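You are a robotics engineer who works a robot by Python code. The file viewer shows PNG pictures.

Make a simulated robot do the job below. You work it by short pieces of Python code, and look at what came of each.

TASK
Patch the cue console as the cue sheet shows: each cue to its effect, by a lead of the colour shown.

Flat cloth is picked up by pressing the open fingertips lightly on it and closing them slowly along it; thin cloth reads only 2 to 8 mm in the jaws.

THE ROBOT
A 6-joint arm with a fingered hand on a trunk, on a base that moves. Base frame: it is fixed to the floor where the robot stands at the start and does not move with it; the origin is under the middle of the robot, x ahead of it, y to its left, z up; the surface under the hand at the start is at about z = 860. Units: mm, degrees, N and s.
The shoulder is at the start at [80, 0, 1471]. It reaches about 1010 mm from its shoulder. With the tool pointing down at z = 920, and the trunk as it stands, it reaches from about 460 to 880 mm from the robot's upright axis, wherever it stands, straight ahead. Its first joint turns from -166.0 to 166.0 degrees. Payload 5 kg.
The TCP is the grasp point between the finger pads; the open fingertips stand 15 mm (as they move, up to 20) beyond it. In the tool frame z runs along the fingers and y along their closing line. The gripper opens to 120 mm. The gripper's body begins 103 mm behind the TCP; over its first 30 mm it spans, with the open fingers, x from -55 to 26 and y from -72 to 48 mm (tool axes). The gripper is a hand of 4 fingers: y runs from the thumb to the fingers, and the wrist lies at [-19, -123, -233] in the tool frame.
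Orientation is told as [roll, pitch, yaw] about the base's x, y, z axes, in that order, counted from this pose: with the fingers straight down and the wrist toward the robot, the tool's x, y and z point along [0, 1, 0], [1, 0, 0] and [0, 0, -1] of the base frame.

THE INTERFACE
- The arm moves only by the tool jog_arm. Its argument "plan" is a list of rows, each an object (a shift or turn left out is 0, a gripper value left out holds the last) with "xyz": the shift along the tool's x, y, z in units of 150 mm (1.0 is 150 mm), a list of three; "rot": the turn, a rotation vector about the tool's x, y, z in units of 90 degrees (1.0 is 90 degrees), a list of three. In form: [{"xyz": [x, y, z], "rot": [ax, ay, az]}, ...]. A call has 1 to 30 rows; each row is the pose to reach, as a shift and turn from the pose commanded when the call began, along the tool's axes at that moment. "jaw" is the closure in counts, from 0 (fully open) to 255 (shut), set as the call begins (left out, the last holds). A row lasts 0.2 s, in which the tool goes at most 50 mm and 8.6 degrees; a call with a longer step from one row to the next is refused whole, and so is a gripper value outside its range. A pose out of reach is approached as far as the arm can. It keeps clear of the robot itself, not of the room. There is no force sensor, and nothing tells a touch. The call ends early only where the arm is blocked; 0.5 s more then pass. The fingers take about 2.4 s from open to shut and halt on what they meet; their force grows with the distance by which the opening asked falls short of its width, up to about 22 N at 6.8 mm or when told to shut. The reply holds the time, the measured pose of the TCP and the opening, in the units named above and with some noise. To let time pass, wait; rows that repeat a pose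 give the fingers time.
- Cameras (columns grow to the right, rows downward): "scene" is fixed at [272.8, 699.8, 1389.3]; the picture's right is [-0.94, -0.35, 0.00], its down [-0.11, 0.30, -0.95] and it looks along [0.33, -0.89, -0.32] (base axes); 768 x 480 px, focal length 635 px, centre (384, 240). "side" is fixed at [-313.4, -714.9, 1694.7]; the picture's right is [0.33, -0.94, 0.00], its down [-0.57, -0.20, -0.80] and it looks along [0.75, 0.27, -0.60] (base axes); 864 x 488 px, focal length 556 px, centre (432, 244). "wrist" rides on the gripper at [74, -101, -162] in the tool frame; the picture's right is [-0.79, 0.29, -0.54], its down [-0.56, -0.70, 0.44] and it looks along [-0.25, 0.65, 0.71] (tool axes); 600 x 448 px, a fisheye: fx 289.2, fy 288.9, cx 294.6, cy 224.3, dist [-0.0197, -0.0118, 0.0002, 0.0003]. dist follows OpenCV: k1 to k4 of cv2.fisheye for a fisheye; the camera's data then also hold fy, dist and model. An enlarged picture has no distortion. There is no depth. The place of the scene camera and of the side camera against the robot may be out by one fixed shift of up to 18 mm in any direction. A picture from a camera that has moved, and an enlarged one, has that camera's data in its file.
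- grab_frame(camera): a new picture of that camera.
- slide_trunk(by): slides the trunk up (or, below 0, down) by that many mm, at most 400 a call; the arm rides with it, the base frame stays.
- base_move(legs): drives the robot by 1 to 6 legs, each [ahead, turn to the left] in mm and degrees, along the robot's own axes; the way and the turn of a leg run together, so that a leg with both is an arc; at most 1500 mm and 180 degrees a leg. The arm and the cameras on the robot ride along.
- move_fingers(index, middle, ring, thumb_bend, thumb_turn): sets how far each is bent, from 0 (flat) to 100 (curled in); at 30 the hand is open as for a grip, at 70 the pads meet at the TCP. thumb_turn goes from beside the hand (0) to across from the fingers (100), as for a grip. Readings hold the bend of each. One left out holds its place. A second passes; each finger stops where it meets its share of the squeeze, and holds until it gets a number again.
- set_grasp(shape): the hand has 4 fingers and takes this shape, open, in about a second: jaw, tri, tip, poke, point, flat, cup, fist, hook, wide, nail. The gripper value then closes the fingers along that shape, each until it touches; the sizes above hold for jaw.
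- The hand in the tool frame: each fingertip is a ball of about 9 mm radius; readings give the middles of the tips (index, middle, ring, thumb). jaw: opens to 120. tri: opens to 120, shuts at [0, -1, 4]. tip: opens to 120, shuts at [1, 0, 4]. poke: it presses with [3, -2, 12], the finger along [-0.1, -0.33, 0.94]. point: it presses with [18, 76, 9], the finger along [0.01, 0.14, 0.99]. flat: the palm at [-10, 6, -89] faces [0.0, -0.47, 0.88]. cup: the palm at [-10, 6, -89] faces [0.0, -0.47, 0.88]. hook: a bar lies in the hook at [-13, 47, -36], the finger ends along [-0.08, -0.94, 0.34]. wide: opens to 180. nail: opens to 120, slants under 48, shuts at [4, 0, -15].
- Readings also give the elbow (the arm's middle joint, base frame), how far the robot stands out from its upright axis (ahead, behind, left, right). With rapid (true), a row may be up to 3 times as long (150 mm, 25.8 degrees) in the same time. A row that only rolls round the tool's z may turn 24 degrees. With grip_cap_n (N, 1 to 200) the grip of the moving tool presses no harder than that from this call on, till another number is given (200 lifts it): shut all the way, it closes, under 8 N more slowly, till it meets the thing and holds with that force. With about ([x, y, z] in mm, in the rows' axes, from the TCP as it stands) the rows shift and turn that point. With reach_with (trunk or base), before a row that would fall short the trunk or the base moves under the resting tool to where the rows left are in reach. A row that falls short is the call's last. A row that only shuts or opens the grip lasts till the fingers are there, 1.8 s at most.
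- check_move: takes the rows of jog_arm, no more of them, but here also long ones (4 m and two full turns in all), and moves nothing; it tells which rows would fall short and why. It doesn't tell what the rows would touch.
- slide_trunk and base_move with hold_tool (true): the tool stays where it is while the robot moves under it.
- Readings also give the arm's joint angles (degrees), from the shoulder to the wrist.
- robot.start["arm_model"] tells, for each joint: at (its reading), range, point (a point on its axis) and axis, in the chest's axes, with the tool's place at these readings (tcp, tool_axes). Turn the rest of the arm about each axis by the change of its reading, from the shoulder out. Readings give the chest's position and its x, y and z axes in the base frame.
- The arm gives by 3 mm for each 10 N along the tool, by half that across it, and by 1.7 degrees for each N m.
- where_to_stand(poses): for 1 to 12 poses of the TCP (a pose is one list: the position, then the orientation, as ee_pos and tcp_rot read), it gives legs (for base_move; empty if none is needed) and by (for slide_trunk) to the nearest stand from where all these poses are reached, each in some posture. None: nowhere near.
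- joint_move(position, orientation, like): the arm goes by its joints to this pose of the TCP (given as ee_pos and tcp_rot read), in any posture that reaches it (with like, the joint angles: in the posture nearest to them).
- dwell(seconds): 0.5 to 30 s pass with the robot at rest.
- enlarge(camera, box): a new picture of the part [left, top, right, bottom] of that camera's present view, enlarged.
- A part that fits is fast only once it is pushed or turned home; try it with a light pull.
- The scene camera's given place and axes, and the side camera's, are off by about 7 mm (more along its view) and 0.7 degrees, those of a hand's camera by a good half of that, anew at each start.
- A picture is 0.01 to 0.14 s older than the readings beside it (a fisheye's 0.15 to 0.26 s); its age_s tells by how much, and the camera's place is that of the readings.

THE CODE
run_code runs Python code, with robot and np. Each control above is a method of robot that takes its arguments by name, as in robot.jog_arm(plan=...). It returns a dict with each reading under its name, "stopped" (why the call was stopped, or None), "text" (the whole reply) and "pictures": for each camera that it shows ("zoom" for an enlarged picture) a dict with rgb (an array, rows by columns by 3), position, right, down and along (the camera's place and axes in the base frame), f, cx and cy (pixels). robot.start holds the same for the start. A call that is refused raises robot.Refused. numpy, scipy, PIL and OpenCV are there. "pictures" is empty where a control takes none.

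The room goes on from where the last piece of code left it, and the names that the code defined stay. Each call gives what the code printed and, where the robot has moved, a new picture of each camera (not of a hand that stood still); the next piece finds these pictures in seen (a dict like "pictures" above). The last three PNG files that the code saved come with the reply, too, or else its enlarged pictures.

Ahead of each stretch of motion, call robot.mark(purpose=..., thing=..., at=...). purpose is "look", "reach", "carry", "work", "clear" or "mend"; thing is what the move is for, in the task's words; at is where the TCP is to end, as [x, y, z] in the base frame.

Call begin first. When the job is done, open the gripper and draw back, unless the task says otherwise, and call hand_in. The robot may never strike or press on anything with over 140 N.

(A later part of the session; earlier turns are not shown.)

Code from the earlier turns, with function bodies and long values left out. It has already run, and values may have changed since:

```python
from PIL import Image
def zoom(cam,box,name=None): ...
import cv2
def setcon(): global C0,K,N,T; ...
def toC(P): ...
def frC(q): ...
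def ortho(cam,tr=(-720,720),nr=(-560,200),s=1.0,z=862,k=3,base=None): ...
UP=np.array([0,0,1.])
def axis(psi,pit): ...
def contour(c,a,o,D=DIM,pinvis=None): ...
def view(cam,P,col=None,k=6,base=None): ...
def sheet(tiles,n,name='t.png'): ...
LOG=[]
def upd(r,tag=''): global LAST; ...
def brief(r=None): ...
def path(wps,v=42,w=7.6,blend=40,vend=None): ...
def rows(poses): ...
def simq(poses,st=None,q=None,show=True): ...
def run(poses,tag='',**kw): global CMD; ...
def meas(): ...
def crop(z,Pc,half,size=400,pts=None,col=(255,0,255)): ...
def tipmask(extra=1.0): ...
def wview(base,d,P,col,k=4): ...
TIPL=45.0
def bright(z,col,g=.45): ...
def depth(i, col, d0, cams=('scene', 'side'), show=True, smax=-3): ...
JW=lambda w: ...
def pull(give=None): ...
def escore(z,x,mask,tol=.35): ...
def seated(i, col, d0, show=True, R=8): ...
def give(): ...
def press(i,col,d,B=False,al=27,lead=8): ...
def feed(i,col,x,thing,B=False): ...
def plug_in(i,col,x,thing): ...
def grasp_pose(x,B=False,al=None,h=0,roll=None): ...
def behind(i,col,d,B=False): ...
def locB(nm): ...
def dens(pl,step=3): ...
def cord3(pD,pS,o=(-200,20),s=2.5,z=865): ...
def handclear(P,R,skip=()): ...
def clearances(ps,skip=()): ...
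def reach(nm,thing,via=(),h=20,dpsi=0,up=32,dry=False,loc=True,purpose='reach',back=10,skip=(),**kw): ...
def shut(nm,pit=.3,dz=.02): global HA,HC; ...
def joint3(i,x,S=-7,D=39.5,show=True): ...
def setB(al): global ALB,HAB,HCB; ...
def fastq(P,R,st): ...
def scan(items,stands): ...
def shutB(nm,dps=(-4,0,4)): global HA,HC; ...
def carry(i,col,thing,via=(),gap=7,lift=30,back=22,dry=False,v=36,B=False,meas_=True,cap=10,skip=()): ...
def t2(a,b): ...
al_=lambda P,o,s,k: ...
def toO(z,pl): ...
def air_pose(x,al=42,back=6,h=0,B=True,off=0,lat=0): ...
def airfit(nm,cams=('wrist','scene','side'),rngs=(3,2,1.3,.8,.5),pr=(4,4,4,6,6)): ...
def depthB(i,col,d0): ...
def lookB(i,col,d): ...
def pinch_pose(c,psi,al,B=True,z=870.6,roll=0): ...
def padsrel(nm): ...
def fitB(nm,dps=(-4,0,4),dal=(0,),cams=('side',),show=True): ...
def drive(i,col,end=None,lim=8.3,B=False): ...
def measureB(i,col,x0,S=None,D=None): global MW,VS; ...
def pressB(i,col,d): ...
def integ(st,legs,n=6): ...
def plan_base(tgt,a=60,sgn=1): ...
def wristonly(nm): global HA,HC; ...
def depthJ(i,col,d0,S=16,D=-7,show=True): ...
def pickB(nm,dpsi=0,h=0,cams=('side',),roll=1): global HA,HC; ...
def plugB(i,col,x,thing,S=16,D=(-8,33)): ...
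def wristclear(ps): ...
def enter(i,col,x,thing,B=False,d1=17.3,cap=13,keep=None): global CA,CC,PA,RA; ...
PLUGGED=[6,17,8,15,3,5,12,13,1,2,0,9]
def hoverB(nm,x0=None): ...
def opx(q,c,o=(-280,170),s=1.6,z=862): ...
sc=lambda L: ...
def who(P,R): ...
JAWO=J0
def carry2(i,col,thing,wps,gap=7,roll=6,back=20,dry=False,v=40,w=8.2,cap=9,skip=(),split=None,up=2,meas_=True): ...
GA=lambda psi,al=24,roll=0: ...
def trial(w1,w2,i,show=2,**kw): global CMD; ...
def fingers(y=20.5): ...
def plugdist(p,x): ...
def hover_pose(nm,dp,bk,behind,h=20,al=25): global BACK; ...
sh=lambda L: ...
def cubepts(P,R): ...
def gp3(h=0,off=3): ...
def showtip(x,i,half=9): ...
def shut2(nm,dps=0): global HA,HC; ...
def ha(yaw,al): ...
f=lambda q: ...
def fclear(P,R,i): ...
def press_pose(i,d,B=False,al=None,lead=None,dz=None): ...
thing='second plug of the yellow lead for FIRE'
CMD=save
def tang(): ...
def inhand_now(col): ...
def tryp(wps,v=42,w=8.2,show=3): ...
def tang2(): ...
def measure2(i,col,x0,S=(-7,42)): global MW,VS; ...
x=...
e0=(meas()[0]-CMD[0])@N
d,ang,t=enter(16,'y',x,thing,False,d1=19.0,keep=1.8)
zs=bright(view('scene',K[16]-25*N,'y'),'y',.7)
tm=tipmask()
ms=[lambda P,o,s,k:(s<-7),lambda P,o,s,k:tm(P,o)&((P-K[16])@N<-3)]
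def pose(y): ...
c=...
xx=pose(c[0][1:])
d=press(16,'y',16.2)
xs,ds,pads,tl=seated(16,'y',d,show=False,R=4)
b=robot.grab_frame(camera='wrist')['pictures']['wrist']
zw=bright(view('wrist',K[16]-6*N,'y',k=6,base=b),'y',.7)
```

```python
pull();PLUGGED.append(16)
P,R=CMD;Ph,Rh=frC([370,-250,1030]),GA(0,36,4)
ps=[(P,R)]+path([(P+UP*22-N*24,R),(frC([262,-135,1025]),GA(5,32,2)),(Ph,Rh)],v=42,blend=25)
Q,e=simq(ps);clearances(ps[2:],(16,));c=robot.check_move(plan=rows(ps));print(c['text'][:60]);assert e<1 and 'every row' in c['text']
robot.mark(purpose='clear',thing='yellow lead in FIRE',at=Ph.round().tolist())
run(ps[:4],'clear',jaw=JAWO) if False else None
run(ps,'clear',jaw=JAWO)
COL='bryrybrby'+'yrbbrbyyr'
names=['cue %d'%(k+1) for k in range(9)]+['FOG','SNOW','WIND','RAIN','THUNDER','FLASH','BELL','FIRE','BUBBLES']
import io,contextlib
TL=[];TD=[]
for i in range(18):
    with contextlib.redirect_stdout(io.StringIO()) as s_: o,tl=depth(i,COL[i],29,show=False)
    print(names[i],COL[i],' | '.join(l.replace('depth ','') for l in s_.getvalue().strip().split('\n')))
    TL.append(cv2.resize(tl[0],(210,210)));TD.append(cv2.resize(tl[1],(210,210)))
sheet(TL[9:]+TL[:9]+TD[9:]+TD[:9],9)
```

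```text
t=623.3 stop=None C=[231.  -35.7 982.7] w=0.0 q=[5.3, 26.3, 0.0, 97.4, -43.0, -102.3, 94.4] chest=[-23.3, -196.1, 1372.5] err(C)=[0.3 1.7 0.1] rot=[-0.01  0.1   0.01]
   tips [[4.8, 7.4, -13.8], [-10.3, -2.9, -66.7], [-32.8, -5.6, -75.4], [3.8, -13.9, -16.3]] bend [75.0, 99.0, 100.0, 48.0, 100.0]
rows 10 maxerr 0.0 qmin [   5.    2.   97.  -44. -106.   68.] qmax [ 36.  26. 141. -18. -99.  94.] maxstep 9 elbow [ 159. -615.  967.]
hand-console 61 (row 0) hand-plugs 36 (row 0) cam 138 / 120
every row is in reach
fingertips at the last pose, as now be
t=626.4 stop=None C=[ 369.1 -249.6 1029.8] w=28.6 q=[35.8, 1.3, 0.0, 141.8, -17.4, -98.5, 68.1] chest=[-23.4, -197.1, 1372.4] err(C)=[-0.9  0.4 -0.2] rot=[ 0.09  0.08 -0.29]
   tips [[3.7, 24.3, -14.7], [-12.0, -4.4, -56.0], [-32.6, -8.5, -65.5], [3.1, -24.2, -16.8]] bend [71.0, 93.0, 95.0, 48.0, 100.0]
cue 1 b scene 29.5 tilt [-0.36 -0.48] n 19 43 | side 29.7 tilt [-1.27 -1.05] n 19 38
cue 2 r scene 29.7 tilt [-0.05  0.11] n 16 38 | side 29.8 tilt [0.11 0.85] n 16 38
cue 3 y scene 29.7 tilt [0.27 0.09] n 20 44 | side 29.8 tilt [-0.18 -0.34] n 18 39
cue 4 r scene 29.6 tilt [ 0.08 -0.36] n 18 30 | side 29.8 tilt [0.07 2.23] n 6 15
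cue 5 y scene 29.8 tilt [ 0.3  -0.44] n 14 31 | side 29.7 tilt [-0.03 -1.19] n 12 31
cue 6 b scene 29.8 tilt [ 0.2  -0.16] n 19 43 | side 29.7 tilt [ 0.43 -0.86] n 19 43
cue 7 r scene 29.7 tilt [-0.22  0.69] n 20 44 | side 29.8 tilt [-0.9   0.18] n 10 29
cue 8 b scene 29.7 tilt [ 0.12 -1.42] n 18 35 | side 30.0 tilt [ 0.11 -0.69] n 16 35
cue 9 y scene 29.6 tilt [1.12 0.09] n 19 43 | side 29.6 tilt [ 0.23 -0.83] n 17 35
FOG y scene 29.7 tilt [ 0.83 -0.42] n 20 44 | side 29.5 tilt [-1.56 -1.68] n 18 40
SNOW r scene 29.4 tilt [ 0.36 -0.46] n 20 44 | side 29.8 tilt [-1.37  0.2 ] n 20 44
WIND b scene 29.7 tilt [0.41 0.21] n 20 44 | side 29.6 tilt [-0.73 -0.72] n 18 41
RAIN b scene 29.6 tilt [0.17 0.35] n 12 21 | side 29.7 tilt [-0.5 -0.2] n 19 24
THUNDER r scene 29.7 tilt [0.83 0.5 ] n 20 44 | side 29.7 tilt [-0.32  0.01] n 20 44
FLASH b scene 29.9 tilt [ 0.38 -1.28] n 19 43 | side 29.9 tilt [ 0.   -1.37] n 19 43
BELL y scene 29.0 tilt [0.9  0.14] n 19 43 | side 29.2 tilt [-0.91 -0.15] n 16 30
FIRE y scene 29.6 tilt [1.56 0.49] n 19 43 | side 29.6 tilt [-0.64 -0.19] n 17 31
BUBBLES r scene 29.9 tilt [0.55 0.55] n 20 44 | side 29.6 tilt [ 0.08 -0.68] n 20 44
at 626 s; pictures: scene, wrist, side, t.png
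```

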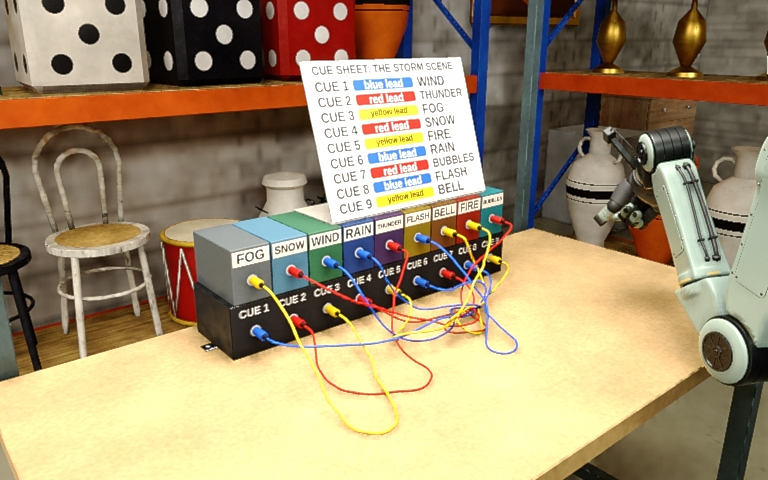

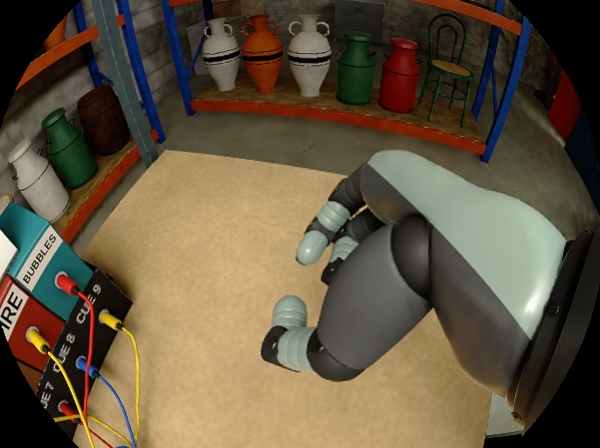

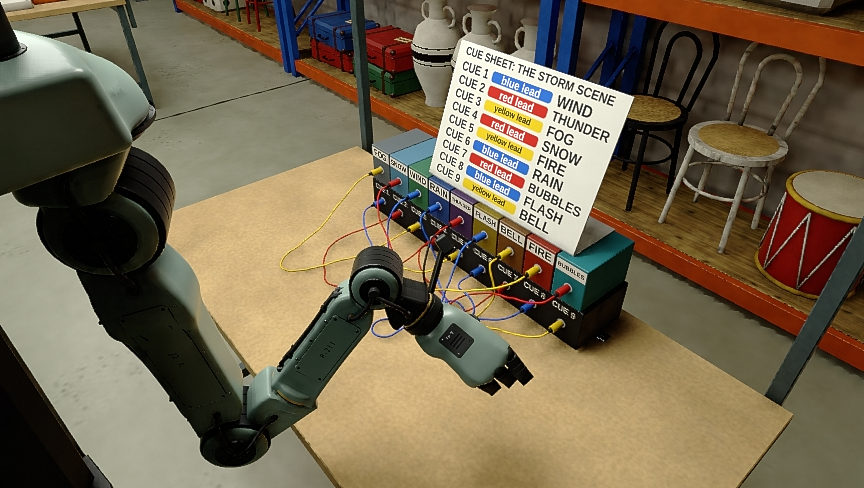

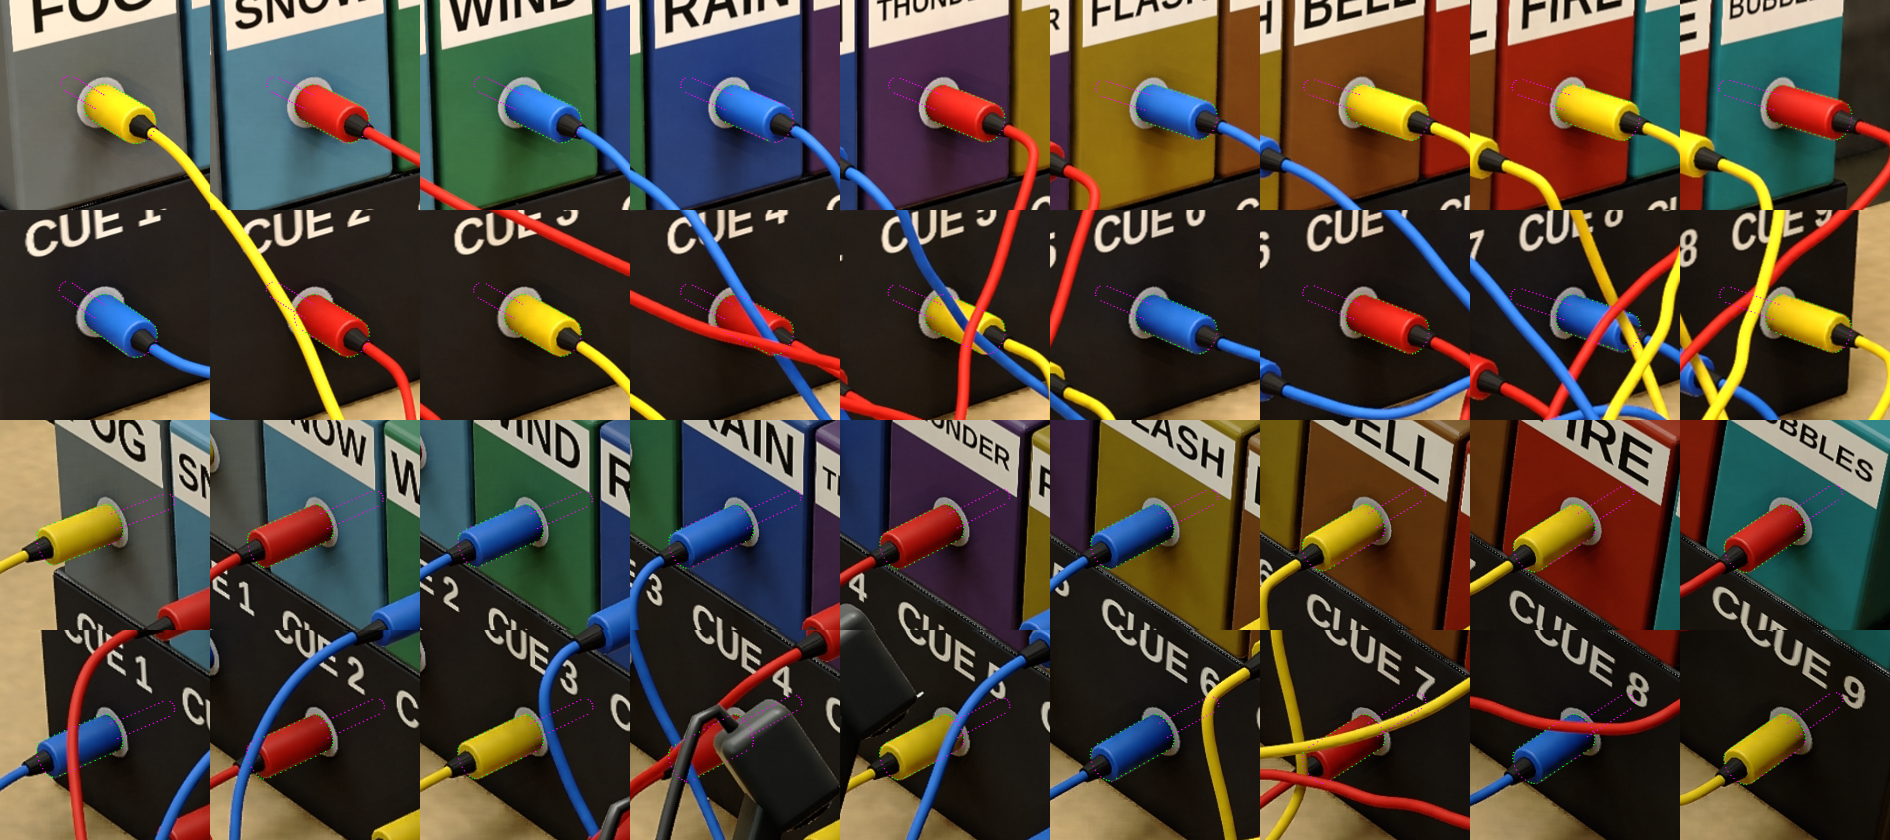

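```python
tl=[]
for cm in('scene','side'):
    for i in(14,15,16): tl.append(crop(view(cm,K[i]-12*N,k=6),K[i]-12*N,24,480))
sheet(tl,3)
z=zoom('scene',[290,50,500,230],'z1')
for k,(tag,l) in enumerate(LOG[-14:]):
    print(k-14,tag,list(l.get('pictures',{}).keys()),end='; ')
```

```text
-14 carry []; -13  []; -12 align []; -11  []; -10 enter []; -9 feed []; -8 behind []; -7 close []; -6 push []; -5 push []; -4 push []; -3  []; -2 pull []; -1 clear [];
at 626 s; pictures: t.png, z1.png
```

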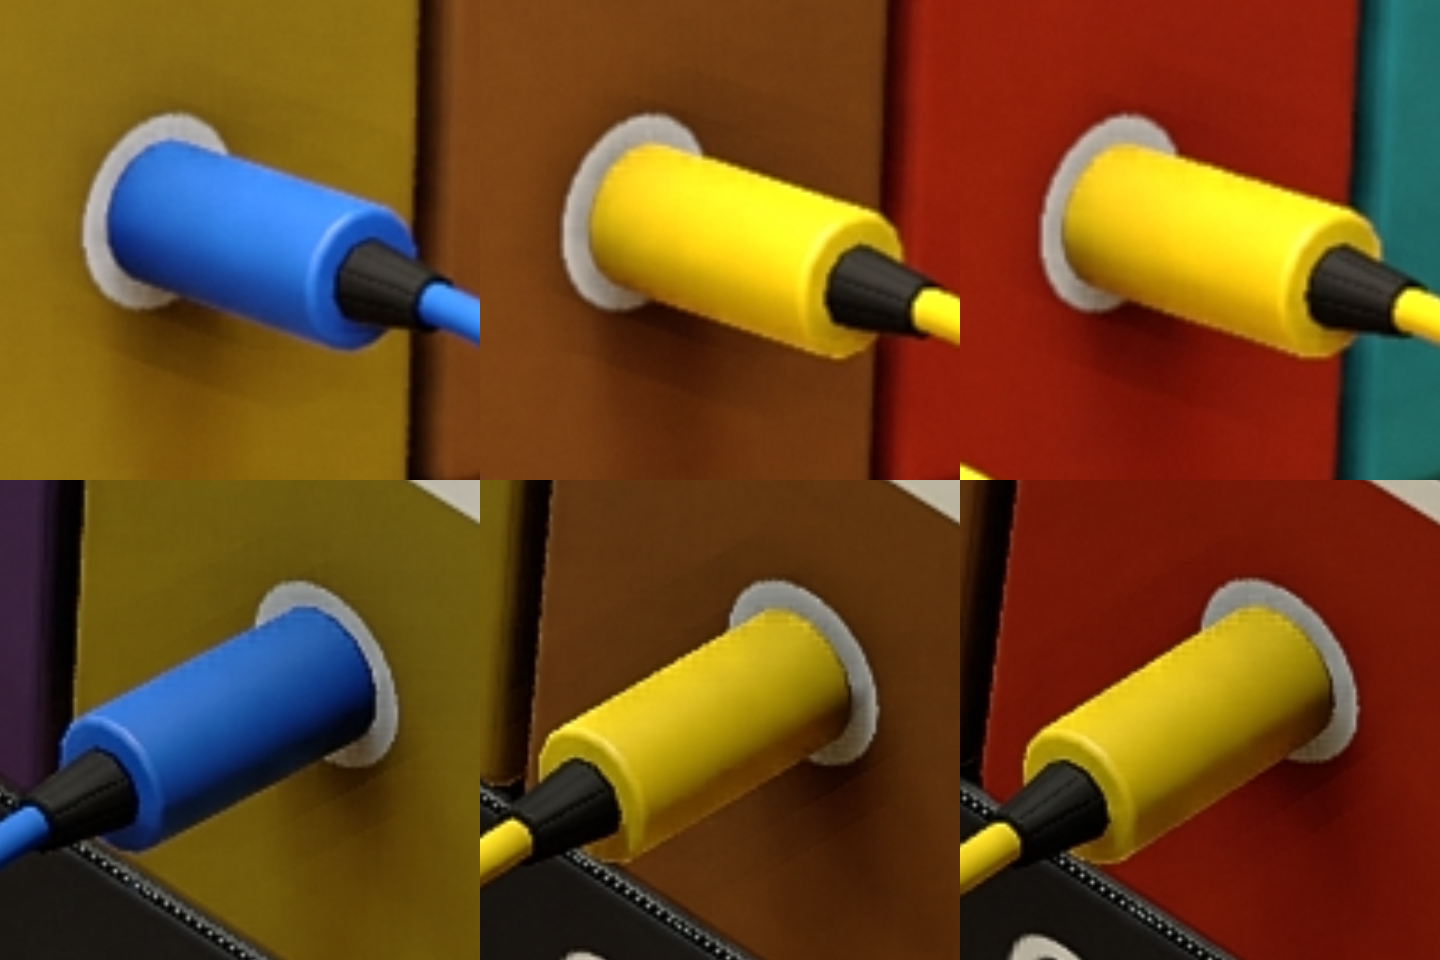

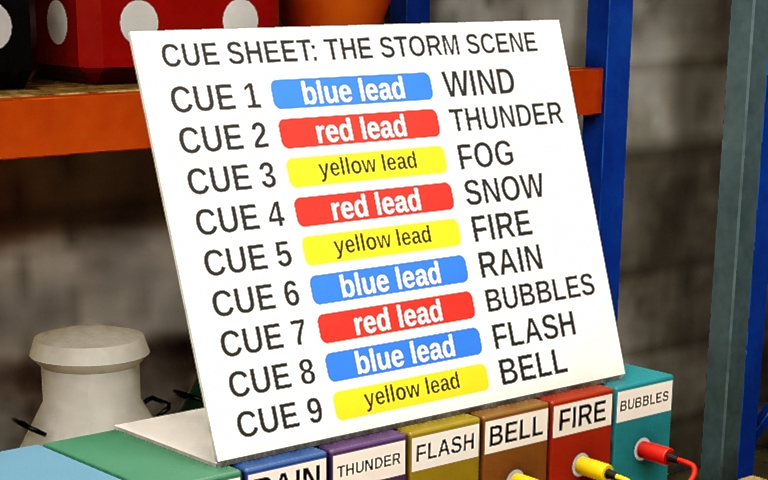

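```python
thing='yellow plug in BELL'
Pp,Rp=press_pose(15,28.0)
ps=path([(frC([200,-125,1025]),GA(4,32,2)),(Pp+UP*22-N*8,Rp),(Pp,Rp)],v=42,blend=20)
Q,e=simq(ps+[press_pose(15,34)]);clearances(ps+[press_pose(15,34)],(15,));c=robot.check_move(plan=rows(ps));print(c['text'][:40]);assert e<1 and 'every row' in c['text']
robot.mark(purpose='reach',thing=thing,at=Pp.round().tolist())
run(ps,'reach',jaw=JW(18));upd(robot.dwell(seconds=0.5))
xs,ds,pads,tl=seated(15,'y',29,show=False,R=2)
b=robot.grab_frame(camera='wrist')['pictures']['wrist'];zw=bright(view('wrist',K[15]-6*N,'y',k=6,base=b),'y',.7)
sheet(tl+[crop(zw,K[15]-6*N,16,450)],3)
```

```text
rows 11 maxerr 0.0 qmin [  -3.    2.   94.  -47. -109.   70.] qmax [  32.   28.  141.  -20. -100.  100.] maxstep 10 elbow [ 158. -610.  967.]
hand-console 21 (row 10) hand-plugs 5 (row 10) cam 99 / 69
every row is in reach
fingertips at the 
t=628.7 stop=None C=[153.2 -39.7 981.2] w=19.1 q=[-3.2, 27.5, 0.0, 95.1, -46.3, -106.7, 100.5] chest=[-23.3, -197.2, 1372.4] err(C)=[-1.7  0.5 -1.4] rot=[-0.19 -0.    0.14]
   tips [[3.7, 19.2, -14.3], [-11.9, -4.9, -55.3], [-32.3, -7.6, -64.7], [2.6, -19.2, -16.7]] bend [73.0, 93.0, 95.0, 48.0, 100.0]
wloc [14, 15] [-0.23  0.4  -0.57 -0.07  0.02  0.06] rms 0.07
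depth 29.6  at the mouth t -0.39 z 0.67  yaw -1.7 pitch 3.1 n [36, 0]
pads rel socket t,n,z [[18.4, -45.6, -4.7], [-19.9, -42.3, -3.1]]
at 629 s; pictures: scene, wrist, side, t.png
```

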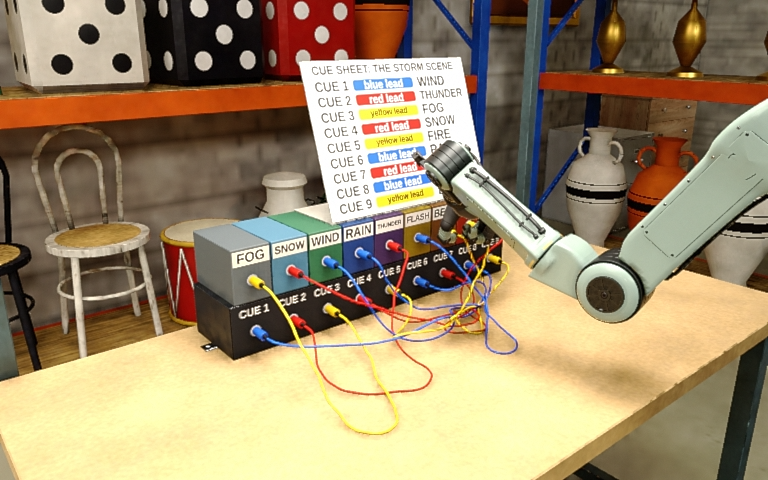

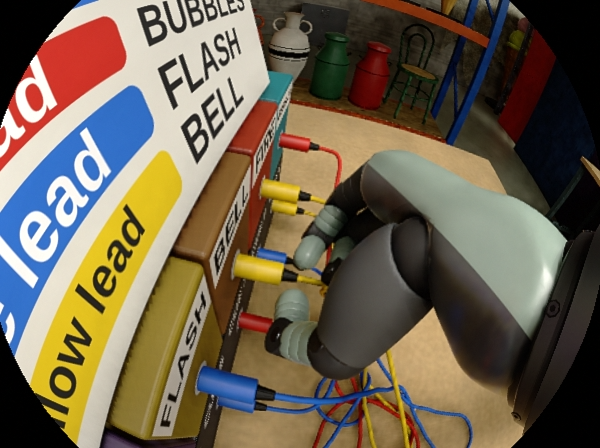

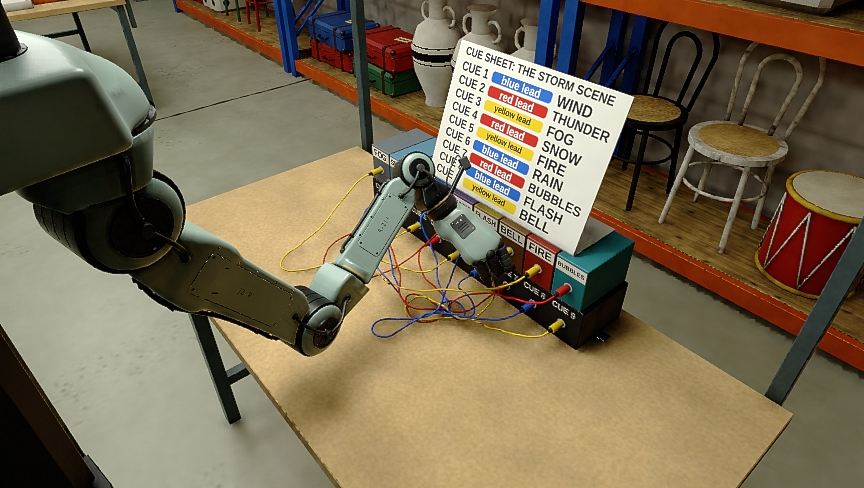

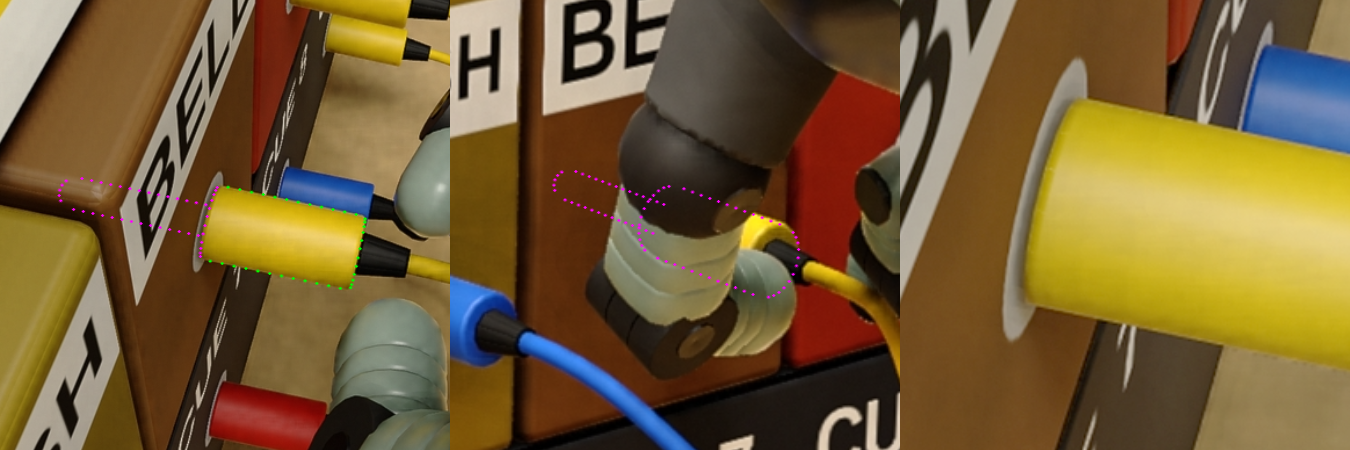

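```python
robot.mark(purpose='work',thing=thing,at=(K[15]-33*N).round().tolist())
P,R=CMD;run([(P+UP*1.2,R)],'close',jaw=255,grip_cap_n=4)
d=drive(15,'y',end=-29.0);print(d,give())
xs,ds,pads,tl=seated(15,'y',29.5,show=False,R=2)
b=robot.grab_frame(camera='wrist')['pictures']['wrist'];zw=bright(view('wrist',K[15]-6*N,'y',k=6,base=b),'y',.7)
sheet(tl+[crop(zw,K[15]-6*N,16,450)],3)
if ds>29.7: pull()
```

```text
t=630.0 stop=None C=[155.  -39.1 983.9] w=5.3 q=[-3.1, 27.6, 0.0, 95.3, -46.3, -106.7, 100.2] chest=[-23.2, -197.1, 1372.4] err(C)=[0.1 1.1 0.1] rot=[-0.01  0.2   0.01]
   tips [[6.1, 9.9, -15.3], [-11.9, -4.9, -55.3], [-32.3, -7.6, -64.7], [2.2, -14.5, -16.4]] bend [75.0, 93.0, 95.0, 49.0, 100.0]
t=631.0 stop=None C=[153.1 -36.9 984.1] w=2.3 q=[-2.9, 28.1, 0.0, 94.3, -46.1, -106.3, 100.5] chest=[-23.4, -197.1, 1373.0] err(C)=[-1.7 -3.7  0.4] rot=[-0.01  0.2   0.01]
   tips [[5.0, 9.2, -14.7], [-11.8, -4.3, -62.9], [-33.1, -7.1, -72.0], [1.0, -12.7, -16.5]] bend [75.0, 97.0, 99.0, 48.0, 100.0]
t=631.9 stop=None C=[154.3 -33.  984.2] w=2.5 q=[-2.7, 28.6, 0.0, 93.3, -46.0, -105.9, 100.8] chest=[-26.5, -195.2, 1373.0] err(C)=[-1.6 -6.9  0.6] rot=[-0.01  0.2   0.23]
   tips [[5.0, 9.2, -14.7], [-12.1, -3.1, -65.1], [-32.3, -7.3, -73.4], [-0.4, -12.7, -16.7]] bend [75.0, 98.0, 100.0, 48.0, 100.0]
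29.5 6.830862825460527
wloc [14, 15] [-0.04  0.08  0.49 -0.02  0.03  0.03] rms 0.05
depth 30.0  at the mouth t 0.29 z 0.06  yaw -1.8 pitch 1.5 n [29, 0]
pads rel socket t,n,z [[10.9, -36.6, -1.3], [-11.6, -39.2, -2.0]]
t=633.6 stop=None C=[155.  -36.1 983.1] w=1.4 q=[-2.9, 27.9, 0.0, 94.8, -46.2, -106.4, 100.3] chest=[-22.1, -197.6, 1372.8] err(C)=[-0.9  1.4 -0.5] rot=[0.04 0.1  0.15]
   tips [[5.1, 8.6, -14.5], [-11.7, -3.9, -66.3], [-32.3, -7.3, -73.4], [2.8, -13.4, -16.0]] bend [75.0, 99.0, 100.0, 49.0, 100.0]
at 634 s; pictures: scene, wrist, side, t.png
```

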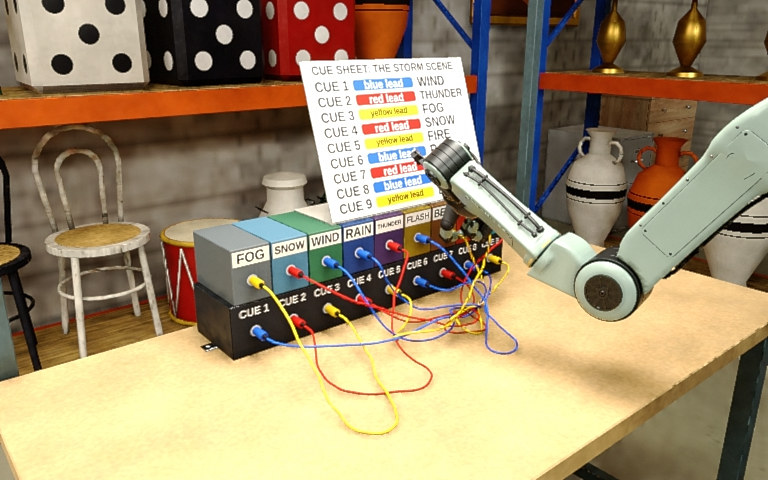

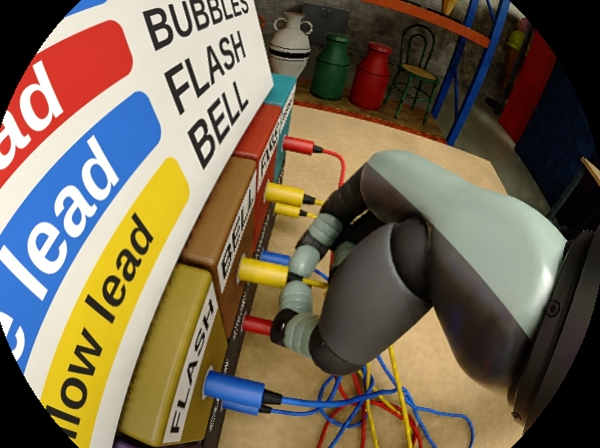

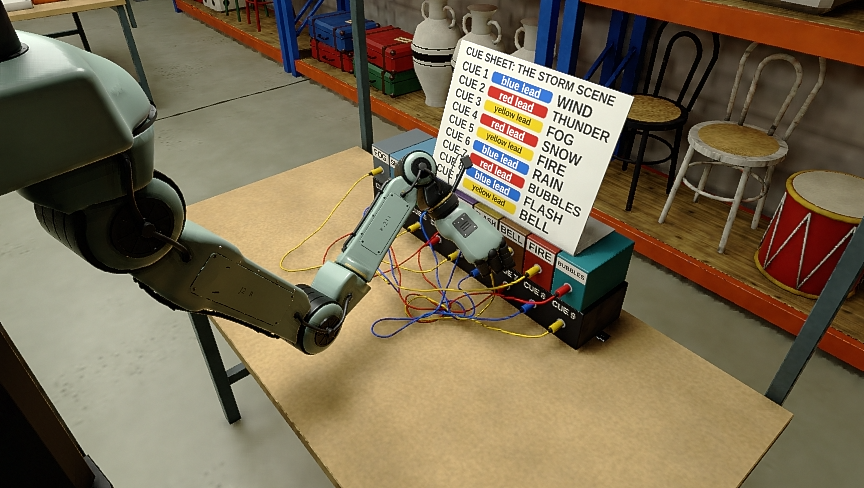

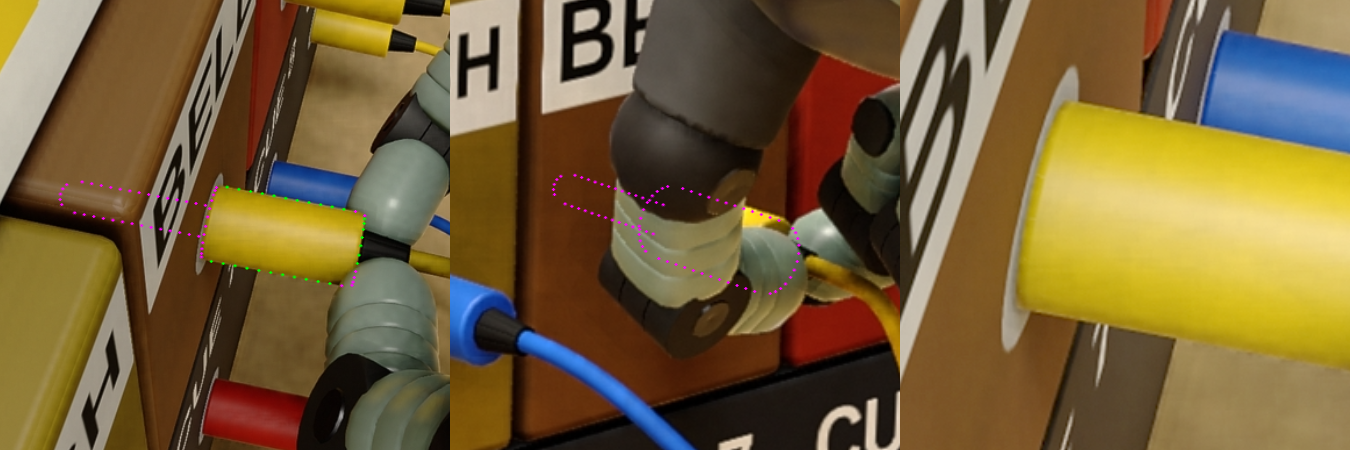

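```python
P,R=CMD;Ph,Rh=frC([370,-235,1040]),GA(0,36,4)
ps=[(P,R)]+path([(P+UP*22-N*24,R),(frC([190,-135,1030]),GA(5,33,3)),(Ph,Rh)],v=42,blend=25)
Q,e=simq(ps);c=robot.check_move(plan=rows(ps));assert e<1 and 'every row' in c['text']
k=next(j for j,p in enumerate(ps) if toC(p[0])[1]<-125)+1
robot.mark(purpose='clear',thing='yellow plug in BELL',at=Ph.round().tolist())
run(ps[:k],'clear',jaw=JAWO);run(ps[k:],'clear',jaw=0);brief(upd(robot.dwell(seconds=1.0)))
TL=[]
for i in range(18):
    with contextlib.redirect_stdout(io.StringIO()) as s_: o,tl=depth(i,COL[i],29,show=False)
    print(names[i],COL[i],'%.1f %.1f'%(o['scene'],o['side']),end='; ')
z=zoom('scene',[190,170,560,401]);im=Image.fromarray(z['rgb']);im.resize((im.width*2,im.height*2),Image.LANCZOS).save('z1.png')
a=ortho('side',tr=(-400,360),nr=(-360,180),s=2.0,k=6);Image.fromarray(a).save('o.png')
```

```text
rows 11 maxerr 0.0 qmin [  -3.    4.   95.  -47. -111.   68.] qmax [  35.   28.  140.  -19. -101.  100.] maxstep 10 elbow [ 166. -595.  970.]
t=636.6 stop=None C=[ 200.7 -139.6 1027.7] w=27.9 q=[1.1, 14.4, 0.0, 124.6, -44.0, -109.9, 89.4] chest=[-22.7, -197.0, 1373.3] err(C)=[ 0.6 -0.4 -2.3] rot=[ 0.09  0.07 -0.14]
   tips [[4.0, 23.2, -15.0], [-11.1, -3.9, -56.1], [-32.9, -7.2, -64.3], [3.0, -23.7, -16.6]] bend [71.0, 93.0, 95.0, 48.0, 100.0]
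t=638.3 stop=None C=[ 370.8 -234.3 1038.7] w=119.5 q=[34.5, 4.3, 0.0, 140.2, -18.5, -100.3, 68.7] chest=[-22.7, -197.1, 1373.3] err(C)=[ 0.8  0.7 -1.3] rot=[0.15 0.1  0.13]
   tips [[-0.3, 67.8, 2.6], [-11.1, -3.9, -56.1], [-32.9, -7.2, -64.3], [-0.1, -68.6, 2.9]] bend [30.0, 93.0, 95.0, 30.0, 98.0]
t=639.3 stop=None C=[ 370.5 -234.2 1038.4] w=118.4 q=[34.3, 4.3, 0.0, 140.1, -18.8, -100.3, 68.8] chest=[-22.5, -197.1, 1373.3] err(C)=[ 0.5  0.8 -1.6] rot=[0.01 0.21 0.15]
   tips [[-0.7, 66.8, 4.0], [-11.1, -3.9, -56.1], [-32.9, -7.2, -64.3], [-0.5, -70.1, 2.3]] bend [30.0, 93.0, 95.0, 30.0, 97.0]
cue 1 b 29.5 29.6; cue 2 r 29.8 29.8; cue 3 y 29.8 29.8; cue 4 r 29.6 29.9; cue 5 y 29.8 29.8; cue 6 b 29.8 29.8; cue 7 r 29.7 29.8; cue 8 b 29.7 30.0; cue 9 y 29.7 29.6; FOG y 29.8 29.4; SNOW r 29.5 29.8; WIND b 29.7 29.6; RAIN b 29.6 29.7; THUNDER r 29.7 29.7; FLASH b 29.9 29.9; BELL y 29.5 29.9; FIRE y 29.5 29.6; BUBBLES r 29.9 29.6;
at 639 s; pictures: scene, wrist, side, z1.png, o.png
```

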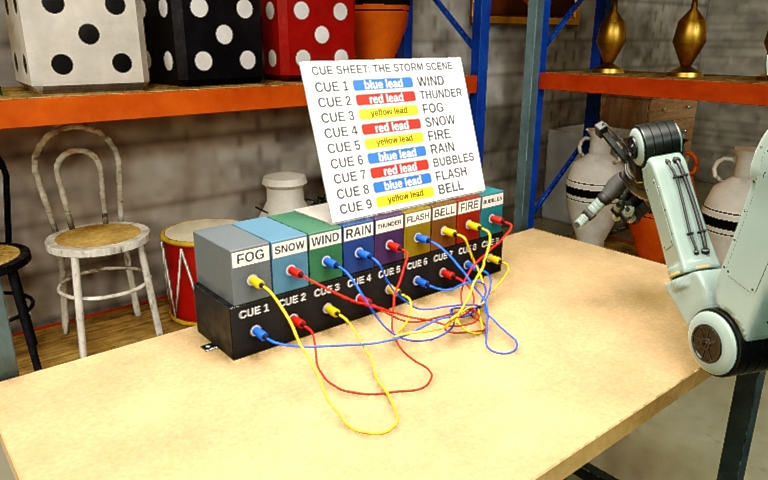

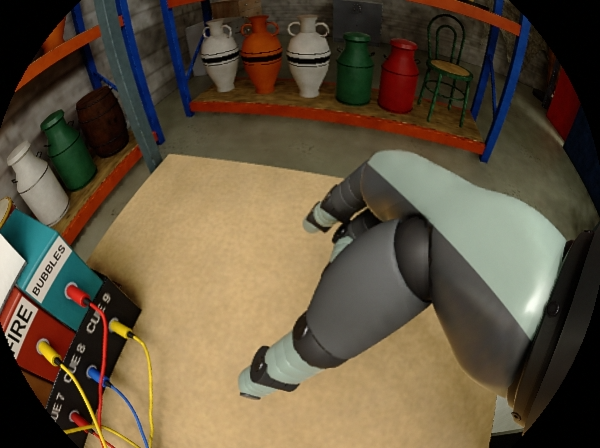

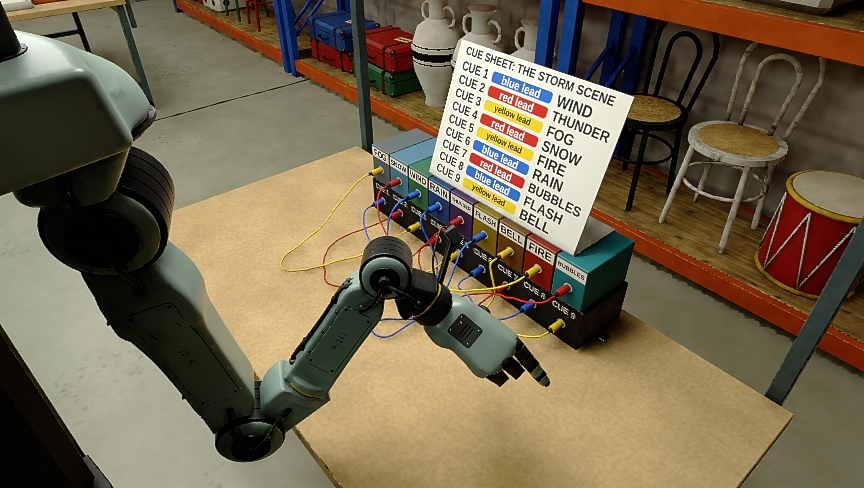

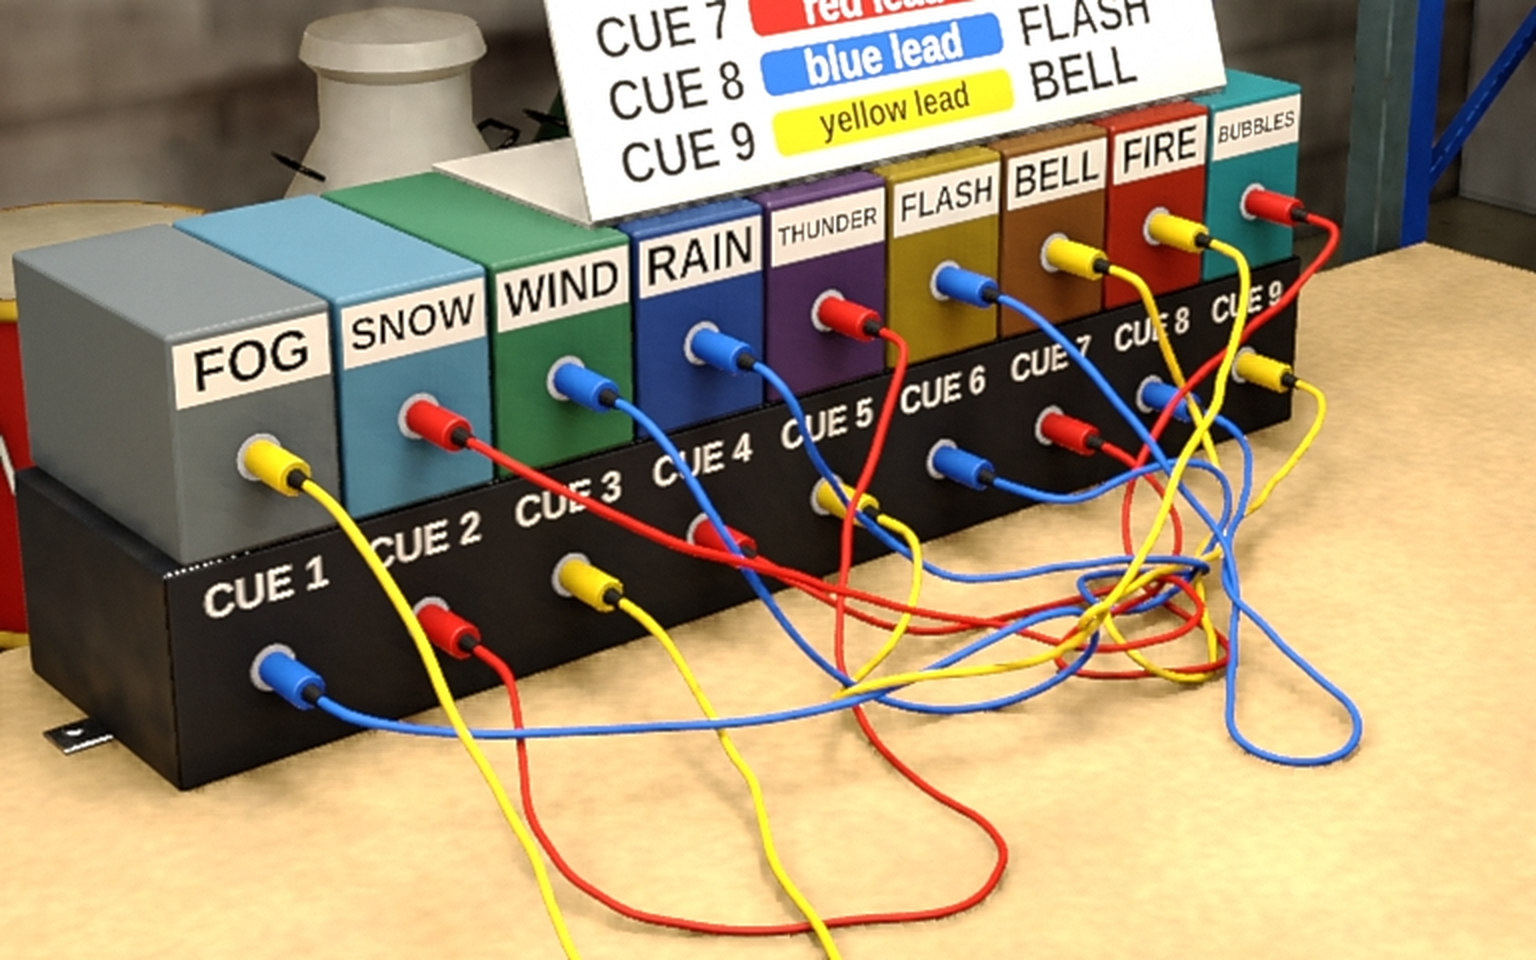

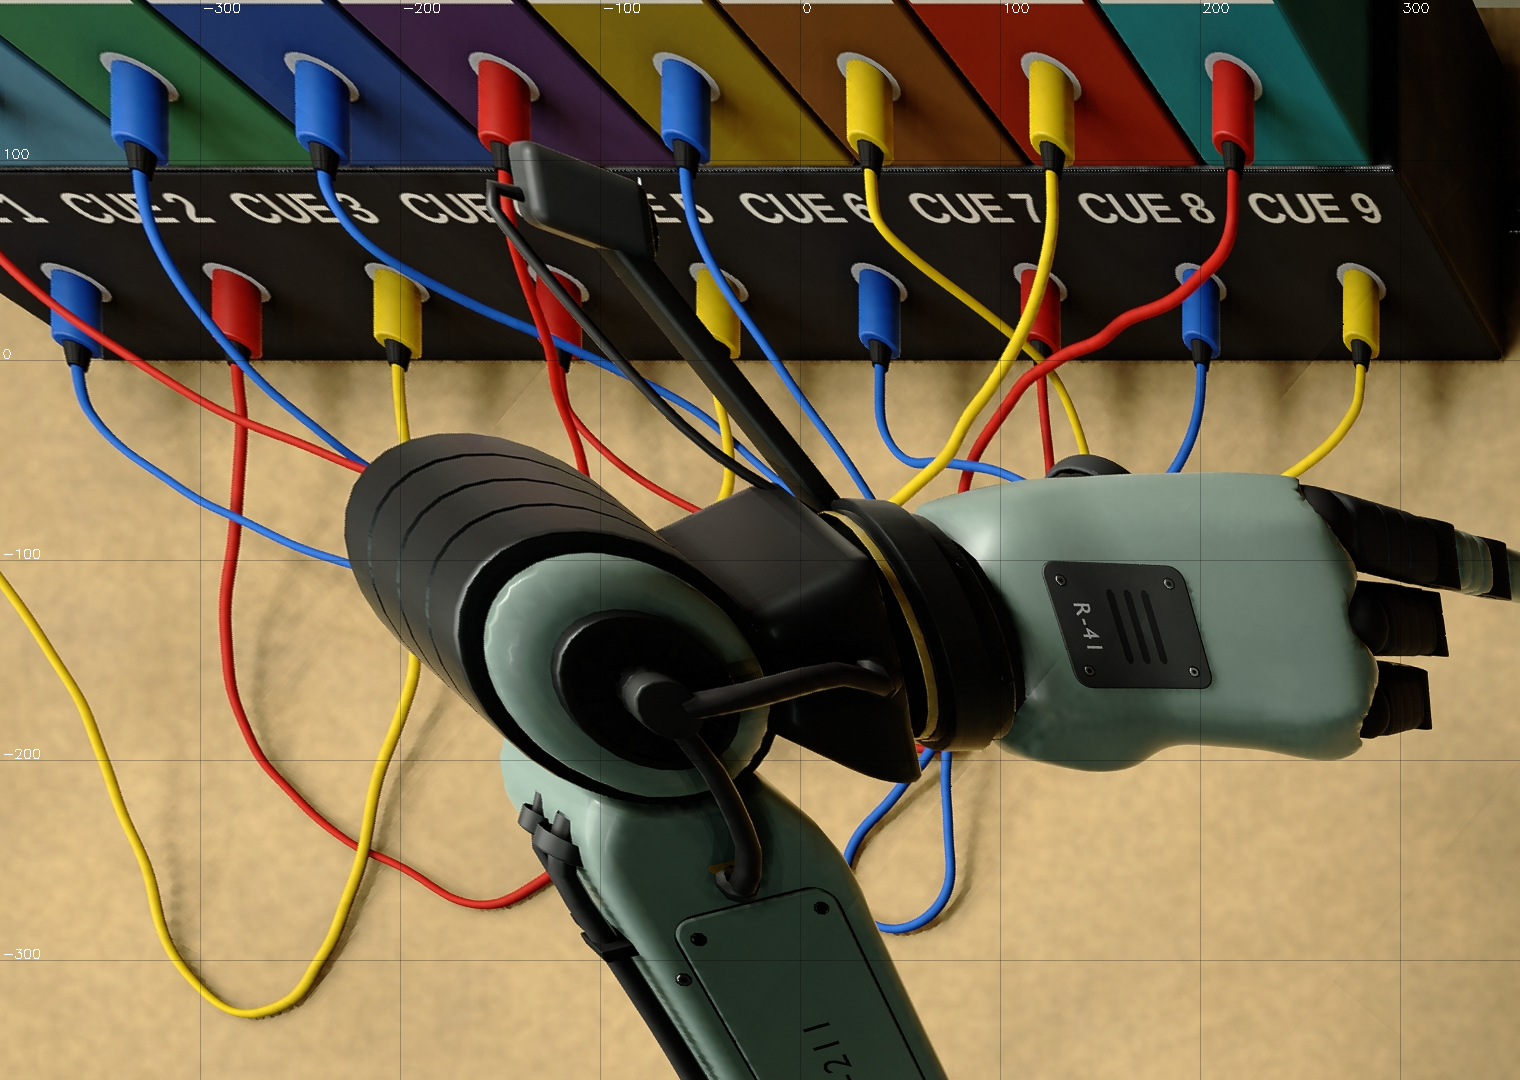

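Request:
hand_in()

```text
Handed in.
```

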